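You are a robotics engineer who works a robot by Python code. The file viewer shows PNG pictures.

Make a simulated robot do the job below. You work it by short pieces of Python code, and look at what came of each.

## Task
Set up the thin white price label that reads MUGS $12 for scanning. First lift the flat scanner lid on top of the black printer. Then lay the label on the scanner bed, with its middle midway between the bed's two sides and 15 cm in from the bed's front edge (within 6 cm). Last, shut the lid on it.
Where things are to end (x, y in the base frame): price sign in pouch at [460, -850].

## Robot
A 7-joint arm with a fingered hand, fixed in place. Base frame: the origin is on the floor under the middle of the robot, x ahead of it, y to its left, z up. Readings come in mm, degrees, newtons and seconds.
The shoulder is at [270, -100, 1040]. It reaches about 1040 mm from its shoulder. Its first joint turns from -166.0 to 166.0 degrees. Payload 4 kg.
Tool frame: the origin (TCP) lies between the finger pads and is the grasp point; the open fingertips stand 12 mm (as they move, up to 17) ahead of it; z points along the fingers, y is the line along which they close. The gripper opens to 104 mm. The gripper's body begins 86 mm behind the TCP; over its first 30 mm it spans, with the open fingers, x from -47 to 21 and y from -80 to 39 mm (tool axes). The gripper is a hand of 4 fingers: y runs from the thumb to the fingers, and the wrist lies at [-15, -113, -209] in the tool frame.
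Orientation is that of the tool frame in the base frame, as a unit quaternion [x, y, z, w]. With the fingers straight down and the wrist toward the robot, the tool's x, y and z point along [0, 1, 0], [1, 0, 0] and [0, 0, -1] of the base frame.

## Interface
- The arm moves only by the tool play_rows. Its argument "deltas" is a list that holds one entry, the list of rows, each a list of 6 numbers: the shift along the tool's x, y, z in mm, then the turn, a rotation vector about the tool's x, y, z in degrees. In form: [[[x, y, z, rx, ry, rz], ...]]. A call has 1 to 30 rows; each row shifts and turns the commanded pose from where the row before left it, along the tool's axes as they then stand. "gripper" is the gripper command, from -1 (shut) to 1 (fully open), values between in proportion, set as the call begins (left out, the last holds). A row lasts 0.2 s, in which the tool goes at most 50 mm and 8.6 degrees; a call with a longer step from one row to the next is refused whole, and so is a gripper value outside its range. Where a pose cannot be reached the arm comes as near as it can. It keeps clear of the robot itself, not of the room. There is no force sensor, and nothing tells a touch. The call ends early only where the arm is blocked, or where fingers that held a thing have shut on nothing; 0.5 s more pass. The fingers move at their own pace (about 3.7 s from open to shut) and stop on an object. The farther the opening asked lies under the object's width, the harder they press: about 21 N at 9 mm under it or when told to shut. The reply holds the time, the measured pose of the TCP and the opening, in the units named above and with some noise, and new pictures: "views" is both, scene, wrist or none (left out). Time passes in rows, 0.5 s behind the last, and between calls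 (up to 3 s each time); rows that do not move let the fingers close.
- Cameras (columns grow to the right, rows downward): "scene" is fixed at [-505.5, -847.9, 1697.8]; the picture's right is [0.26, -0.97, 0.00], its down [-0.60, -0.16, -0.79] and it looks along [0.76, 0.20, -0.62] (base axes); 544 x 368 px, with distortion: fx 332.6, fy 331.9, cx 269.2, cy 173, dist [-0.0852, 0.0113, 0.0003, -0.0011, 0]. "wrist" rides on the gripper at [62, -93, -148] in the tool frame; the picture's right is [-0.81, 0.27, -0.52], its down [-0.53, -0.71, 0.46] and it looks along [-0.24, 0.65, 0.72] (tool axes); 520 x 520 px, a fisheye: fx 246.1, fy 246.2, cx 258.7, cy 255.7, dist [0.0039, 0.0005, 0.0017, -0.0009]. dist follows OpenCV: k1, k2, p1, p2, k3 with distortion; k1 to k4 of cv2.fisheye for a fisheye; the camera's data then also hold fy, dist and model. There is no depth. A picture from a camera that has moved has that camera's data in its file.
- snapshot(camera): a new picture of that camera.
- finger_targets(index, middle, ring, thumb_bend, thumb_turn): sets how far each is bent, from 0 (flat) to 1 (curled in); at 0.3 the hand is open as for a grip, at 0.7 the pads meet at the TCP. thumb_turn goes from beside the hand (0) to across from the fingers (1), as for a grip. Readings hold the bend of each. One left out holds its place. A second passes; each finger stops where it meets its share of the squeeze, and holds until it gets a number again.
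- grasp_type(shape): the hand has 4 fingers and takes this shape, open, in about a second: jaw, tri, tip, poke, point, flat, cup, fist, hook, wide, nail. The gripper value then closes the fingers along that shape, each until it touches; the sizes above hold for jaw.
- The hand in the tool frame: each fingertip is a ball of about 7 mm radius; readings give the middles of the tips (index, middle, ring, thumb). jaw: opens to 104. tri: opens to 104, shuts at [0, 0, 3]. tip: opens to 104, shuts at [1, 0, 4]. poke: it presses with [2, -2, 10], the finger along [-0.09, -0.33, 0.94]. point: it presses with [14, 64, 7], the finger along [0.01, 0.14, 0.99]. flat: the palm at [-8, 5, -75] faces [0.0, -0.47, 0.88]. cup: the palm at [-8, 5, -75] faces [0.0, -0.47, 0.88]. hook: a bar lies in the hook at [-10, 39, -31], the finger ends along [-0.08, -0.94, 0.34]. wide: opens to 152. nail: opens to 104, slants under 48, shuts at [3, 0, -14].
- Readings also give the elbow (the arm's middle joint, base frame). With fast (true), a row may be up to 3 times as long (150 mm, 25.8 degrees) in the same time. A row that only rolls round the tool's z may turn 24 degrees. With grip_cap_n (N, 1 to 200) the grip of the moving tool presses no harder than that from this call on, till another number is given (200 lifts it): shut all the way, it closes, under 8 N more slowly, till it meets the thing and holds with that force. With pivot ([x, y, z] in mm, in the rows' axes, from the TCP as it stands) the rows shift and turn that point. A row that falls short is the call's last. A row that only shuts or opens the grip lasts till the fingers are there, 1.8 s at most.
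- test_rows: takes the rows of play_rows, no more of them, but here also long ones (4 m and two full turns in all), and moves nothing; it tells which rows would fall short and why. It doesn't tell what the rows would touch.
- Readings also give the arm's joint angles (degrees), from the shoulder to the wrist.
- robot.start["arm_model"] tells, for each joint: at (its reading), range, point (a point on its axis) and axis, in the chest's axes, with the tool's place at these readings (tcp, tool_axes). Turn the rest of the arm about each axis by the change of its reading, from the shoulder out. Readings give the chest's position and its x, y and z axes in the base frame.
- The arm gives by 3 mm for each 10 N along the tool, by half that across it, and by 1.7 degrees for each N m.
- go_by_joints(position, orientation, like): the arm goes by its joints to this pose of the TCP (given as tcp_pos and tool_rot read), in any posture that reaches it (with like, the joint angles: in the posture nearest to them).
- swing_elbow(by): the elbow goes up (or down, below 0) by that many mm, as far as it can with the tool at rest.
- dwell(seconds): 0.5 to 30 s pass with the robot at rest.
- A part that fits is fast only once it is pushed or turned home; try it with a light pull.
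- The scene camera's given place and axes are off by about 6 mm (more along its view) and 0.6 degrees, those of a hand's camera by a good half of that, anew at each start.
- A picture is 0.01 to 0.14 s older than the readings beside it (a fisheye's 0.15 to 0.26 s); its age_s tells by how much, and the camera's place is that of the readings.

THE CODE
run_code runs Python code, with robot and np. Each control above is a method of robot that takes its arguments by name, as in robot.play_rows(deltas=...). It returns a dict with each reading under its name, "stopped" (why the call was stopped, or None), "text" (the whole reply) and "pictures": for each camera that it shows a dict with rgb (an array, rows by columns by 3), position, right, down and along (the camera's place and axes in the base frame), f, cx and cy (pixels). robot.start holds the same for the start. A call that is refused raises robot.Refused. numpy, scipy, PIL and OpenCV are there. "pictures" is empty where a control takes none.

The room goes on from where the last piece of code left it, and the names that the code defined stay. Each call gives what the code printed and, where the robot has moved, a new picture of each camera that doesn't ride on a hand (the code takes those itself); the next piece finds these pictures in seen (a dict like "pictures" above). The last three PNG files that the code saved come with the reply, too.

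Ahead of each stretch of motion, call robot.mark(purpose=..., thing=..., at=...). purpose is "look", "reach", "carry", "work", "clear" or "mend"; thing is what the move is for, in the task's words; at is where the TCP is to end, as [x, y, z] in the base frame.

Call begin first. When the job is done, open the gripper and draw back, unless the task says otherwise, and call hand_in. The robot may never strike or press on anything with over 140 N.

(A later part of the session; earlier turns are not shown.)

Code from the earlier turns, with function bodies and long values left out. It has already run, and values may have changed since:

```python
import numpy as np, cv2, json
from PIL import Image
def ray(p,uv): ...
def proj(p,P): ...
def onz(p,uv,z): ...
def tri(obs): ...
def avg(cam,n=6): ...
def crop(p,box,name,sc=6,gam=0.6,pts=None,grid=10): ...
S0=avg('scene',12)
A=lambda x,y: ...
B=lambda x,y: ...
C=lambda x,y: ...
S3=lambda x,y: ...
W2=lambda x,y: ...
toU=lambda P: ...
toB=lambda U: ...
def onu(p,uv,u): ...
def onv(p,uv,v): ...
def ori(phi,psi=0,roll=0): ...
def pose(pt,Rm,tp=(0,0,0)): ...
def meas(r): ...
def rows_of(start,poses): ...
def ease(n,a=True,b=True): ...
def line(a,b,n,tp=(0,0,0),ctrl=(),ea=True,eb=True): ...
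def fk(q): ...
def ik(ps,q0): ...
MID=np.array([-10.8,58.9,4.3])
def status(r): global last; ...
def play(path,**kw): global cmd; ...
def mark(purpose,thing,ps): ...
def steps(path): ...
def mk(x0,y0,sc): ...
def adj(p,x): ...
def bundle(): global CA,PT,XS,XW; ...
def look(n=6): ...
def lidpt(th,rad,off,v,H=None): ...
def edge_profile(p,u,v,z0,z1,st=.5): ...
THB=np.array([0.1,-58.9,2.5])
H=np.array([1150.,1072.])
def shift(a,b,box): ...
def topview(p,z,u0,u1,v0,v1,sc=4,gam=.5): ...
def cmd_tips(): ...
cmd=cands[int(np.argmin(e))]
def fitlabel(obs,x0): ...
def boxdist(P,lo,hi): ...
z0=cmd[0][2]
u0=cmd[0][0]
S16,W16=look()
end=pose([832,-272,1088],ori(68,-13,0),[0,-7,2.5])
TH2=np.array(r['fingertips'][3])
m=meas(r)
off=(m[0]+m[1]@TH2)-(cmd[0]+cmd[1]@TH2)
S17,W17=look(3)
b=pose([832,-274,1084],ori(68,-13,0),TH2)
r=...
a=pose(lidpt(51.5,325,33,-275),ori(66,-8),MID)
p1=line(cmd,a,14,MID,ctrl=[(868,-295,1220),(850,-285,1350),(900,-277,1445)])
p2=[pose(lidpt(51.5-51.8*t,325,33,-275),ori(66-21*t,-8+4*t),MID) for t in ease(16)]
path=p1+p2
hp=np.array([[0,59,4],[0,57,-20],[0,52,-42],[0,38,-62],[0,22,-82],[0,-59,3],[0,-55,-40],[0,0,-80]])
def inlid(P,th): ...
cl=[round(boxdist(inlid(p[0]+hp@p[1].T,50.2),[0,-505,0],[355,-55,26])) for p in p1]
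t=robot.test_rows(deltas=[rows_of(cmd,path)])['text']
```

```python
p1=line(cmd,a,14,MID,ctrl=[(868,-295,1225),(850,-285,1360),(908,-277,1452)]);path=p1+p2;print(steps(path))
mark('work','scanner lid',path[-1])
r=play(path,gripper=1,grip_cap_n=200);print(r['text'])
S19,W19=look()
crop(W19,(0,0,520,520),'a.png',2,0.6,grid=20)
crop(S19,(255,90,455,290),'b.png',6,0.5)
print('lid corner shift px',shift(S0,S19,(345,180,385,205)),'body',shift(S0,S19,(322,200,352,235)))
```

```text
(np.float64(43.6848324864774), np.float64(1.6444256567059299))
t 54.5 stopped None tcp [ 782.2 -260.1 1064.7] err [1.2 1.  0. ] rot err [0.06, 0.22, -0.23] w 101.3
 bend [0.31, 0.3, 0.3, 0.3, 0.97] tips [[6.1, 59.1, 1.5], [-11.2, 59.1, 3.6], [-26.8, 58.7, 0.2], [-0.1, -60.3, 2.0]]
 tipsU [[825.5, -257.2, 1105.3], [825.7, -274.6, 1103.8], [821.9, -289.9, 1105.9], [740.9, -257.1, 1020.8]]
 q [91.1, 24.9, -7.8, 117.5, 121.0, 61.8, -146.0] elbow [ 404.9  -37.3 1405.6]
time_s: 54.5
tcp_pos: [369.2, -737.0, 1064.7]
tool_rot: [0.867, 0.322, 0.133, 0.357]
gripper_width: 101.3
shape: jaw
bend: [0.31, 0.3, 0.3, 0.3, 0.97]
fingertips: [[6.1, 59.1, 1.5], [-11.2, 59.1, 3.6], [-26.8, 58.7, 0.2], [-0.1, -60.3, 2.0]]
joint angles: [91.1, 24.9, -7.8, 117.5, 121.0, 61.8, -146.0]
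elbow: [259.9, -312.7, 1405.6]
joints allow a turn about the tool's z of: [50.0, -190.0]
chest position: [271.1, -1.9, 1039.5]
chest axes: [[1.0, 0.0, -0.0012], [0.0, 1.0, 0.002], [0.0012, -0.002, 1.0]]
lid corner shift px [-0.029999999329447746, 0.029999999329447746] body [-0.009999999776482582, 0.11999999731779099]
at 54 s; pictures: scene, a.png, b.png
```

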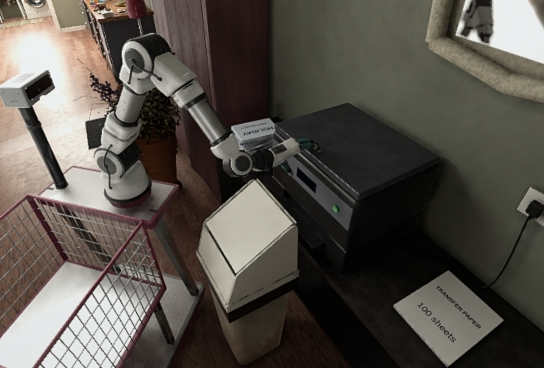

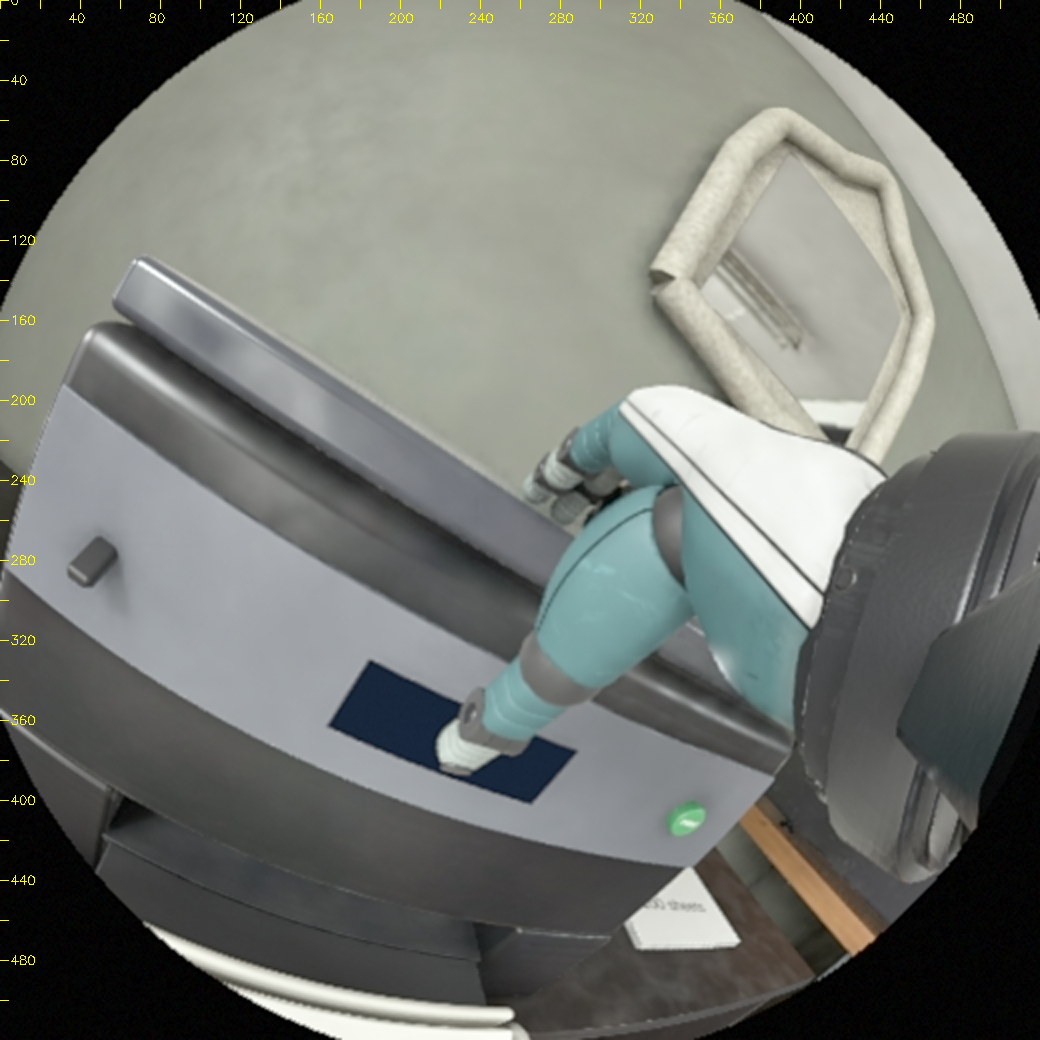

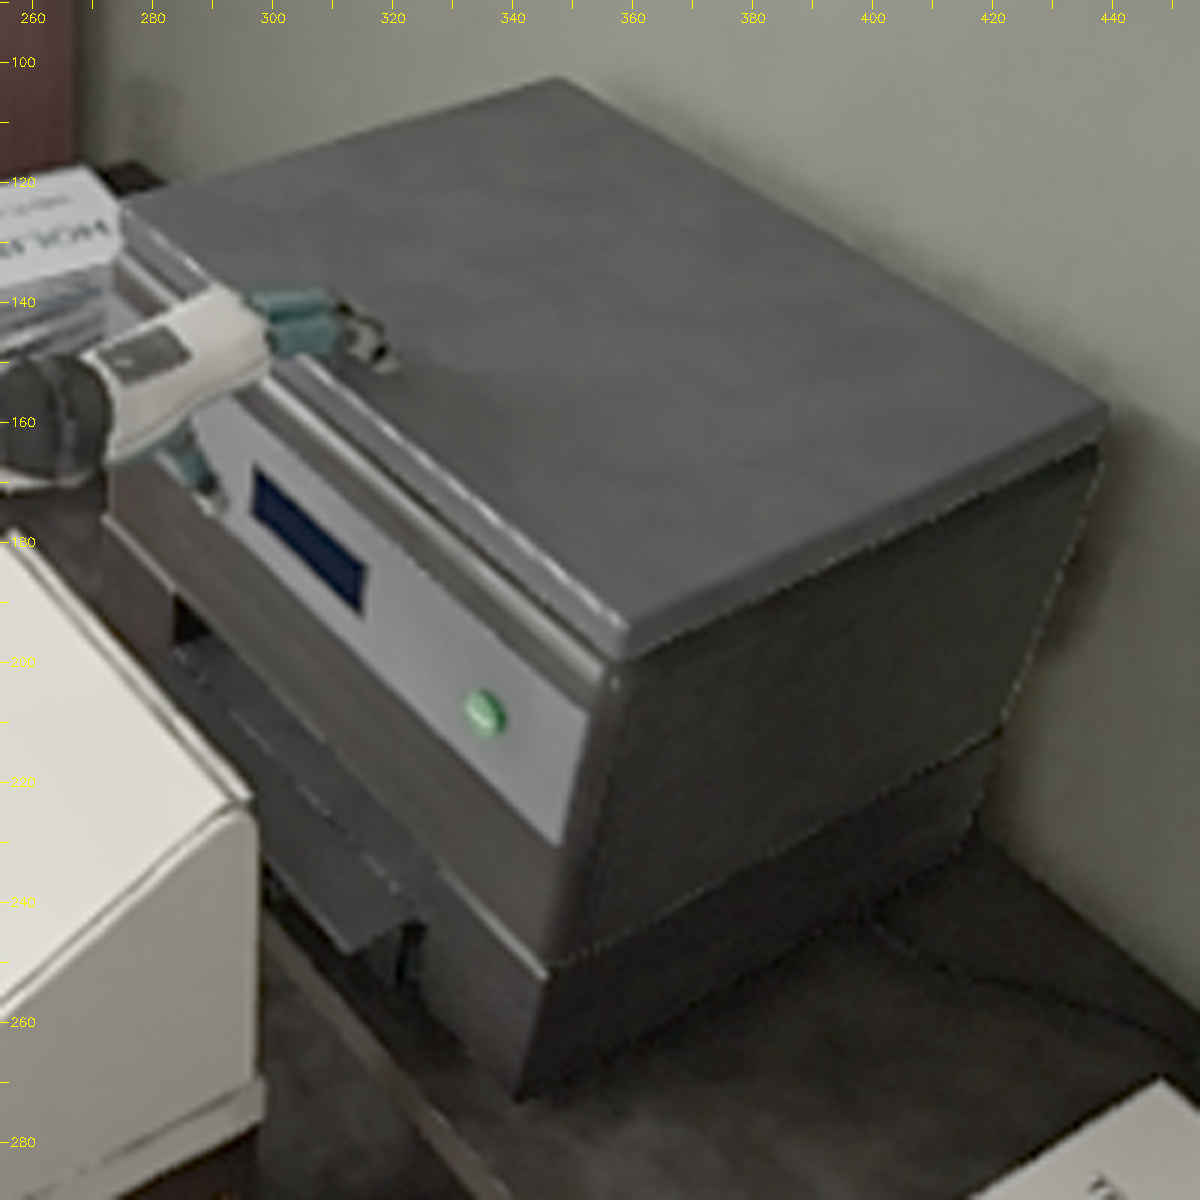

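```python
e=pose([700,-259,1220],ori(48,-4))
mark('clear','scanner lid',e)
r=play(line(cmd,e,8,ctrl=[(770,-259,1140)]))
S20,W20=look()
print('lid',shift(S0,S20,(345,180,385,205)),'body',shift(S0,S20,(322,200,352,235)),'bin',shift(S0,S20,(195,175,305,330)),'paper',shift(S0,S20,(400,265,510,366)))
crop(S20,(150,20,544,368),'a.png',3,0.6,grid=20)
crop(W20,(0,0,520,520),'b.png',2,0.6,grid=20)
```

```text
t 56.5 stopped None tcp [ 701.  -257.1 1222.3] err [1.  1.9 2.3] rot err [-0.12, -0.08, -0.29] w 101.3
 bend [0.31, 0.3, 0.3, 0.3, 0.97] tips [[6.1, 59.1, 1.5], [-11.2, 59.1, 3.6], [-26.8, 58.7, 0.2], [-0.1, -60.3, 2.0]]
 tipsU [[746.2, -254.3, 1260.8], [746.3, -271.7, 1259.3], [742.6, -287.0, 1261.5], [657.7, -254.0, 1180.4]]
 q [93.1, 6.5, -13.6, 113.9, 98.6, 57.2, -119.3] elbow [ 313.6   49.7 1458.3]
lid [-0.029999999329447746, 0.05000000074505806] body [0.009999999776482582, 0.009999999776482582] bin [-0.019999999552965164, 0.09000000357627869] paper [-0.009999999776482582, -0.029999999329447746]
at 57 s; pictures: scene, a.png, b.png
```

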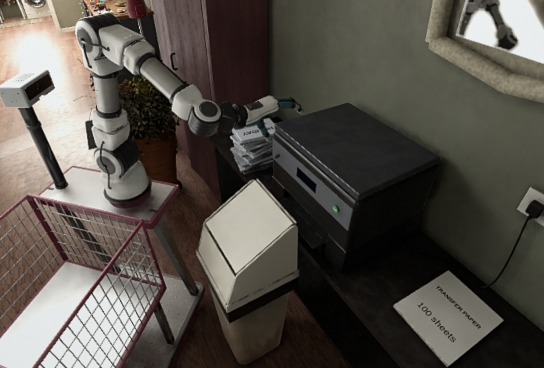

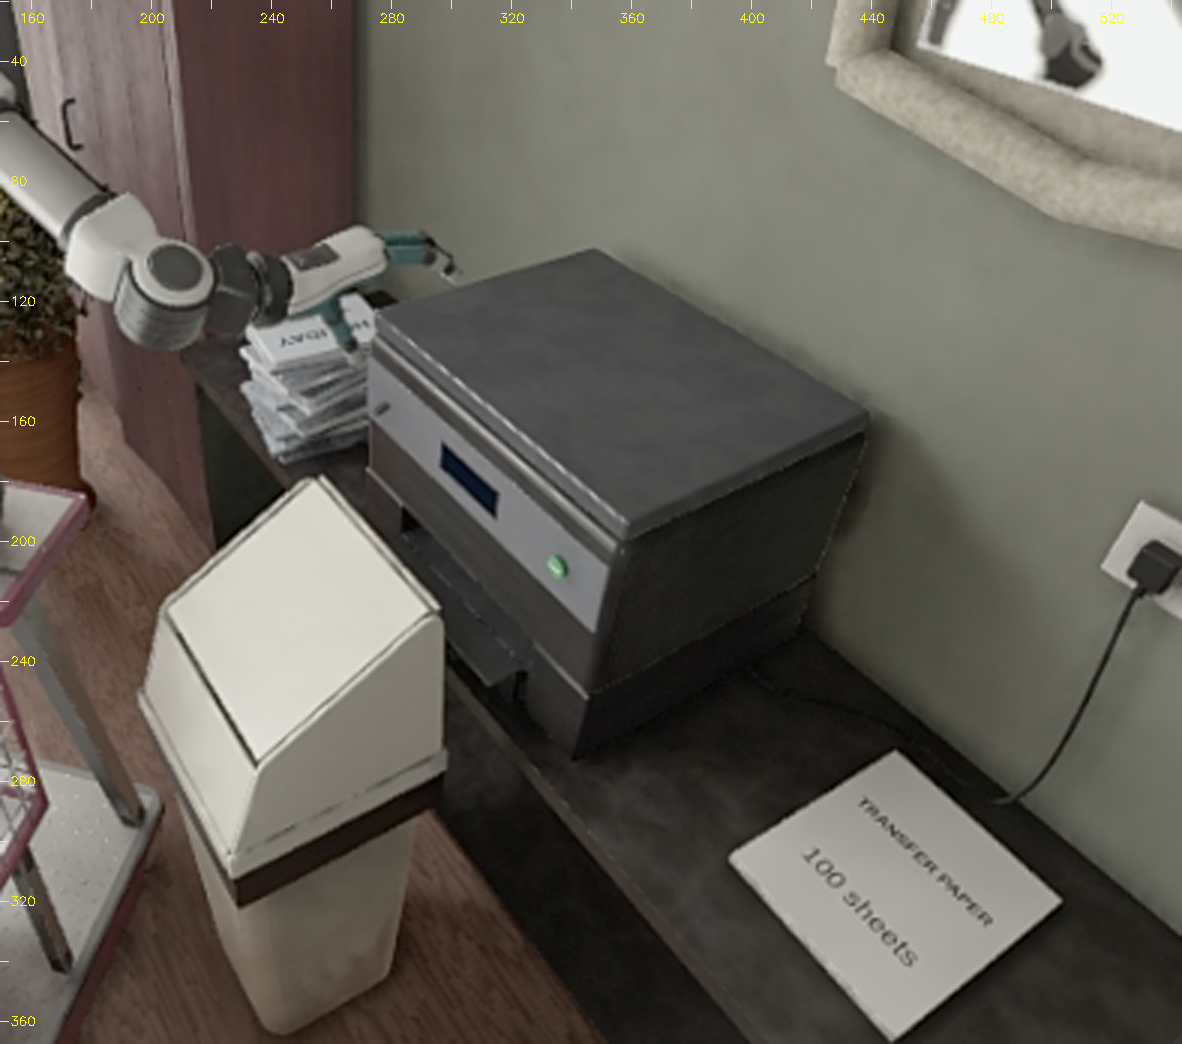

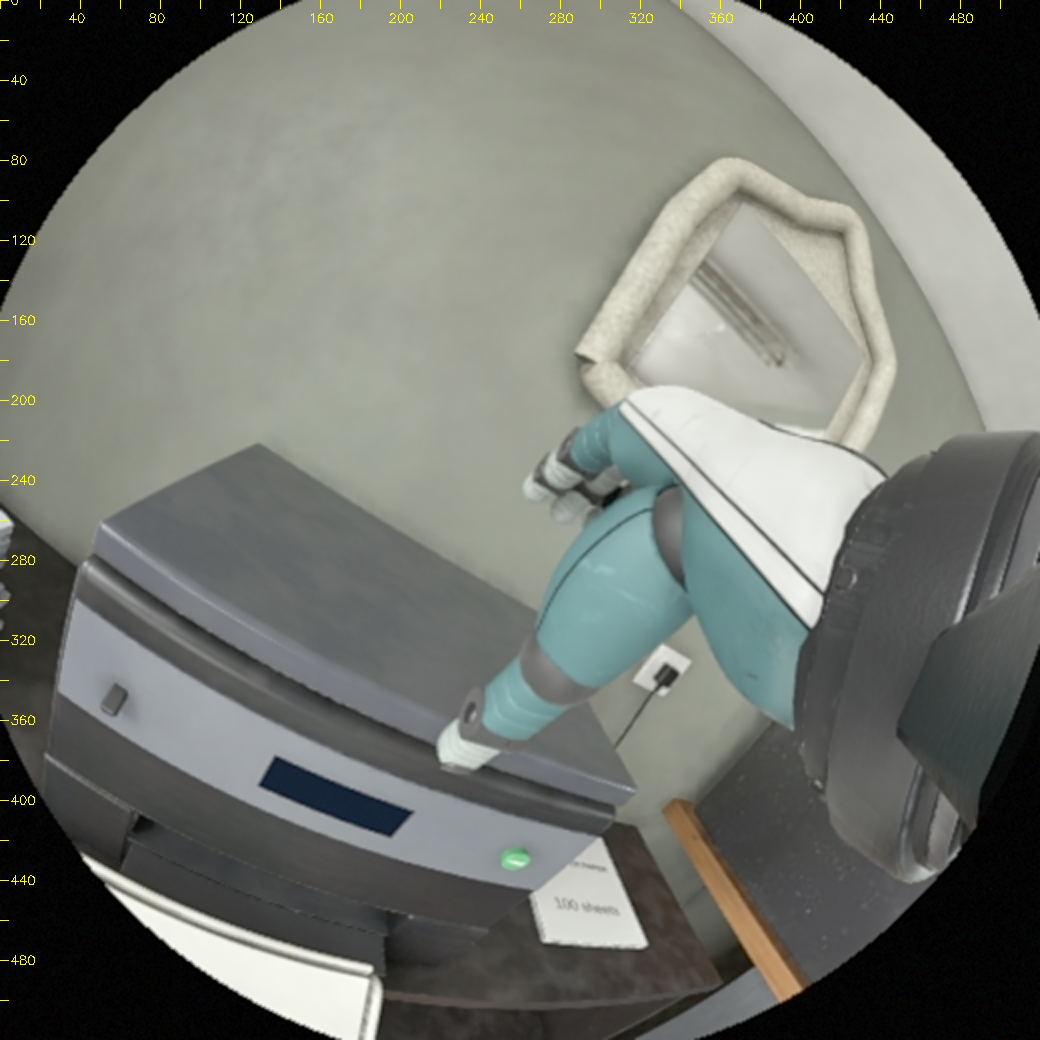

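Request:
hand_in()

```text
Handed in.
```

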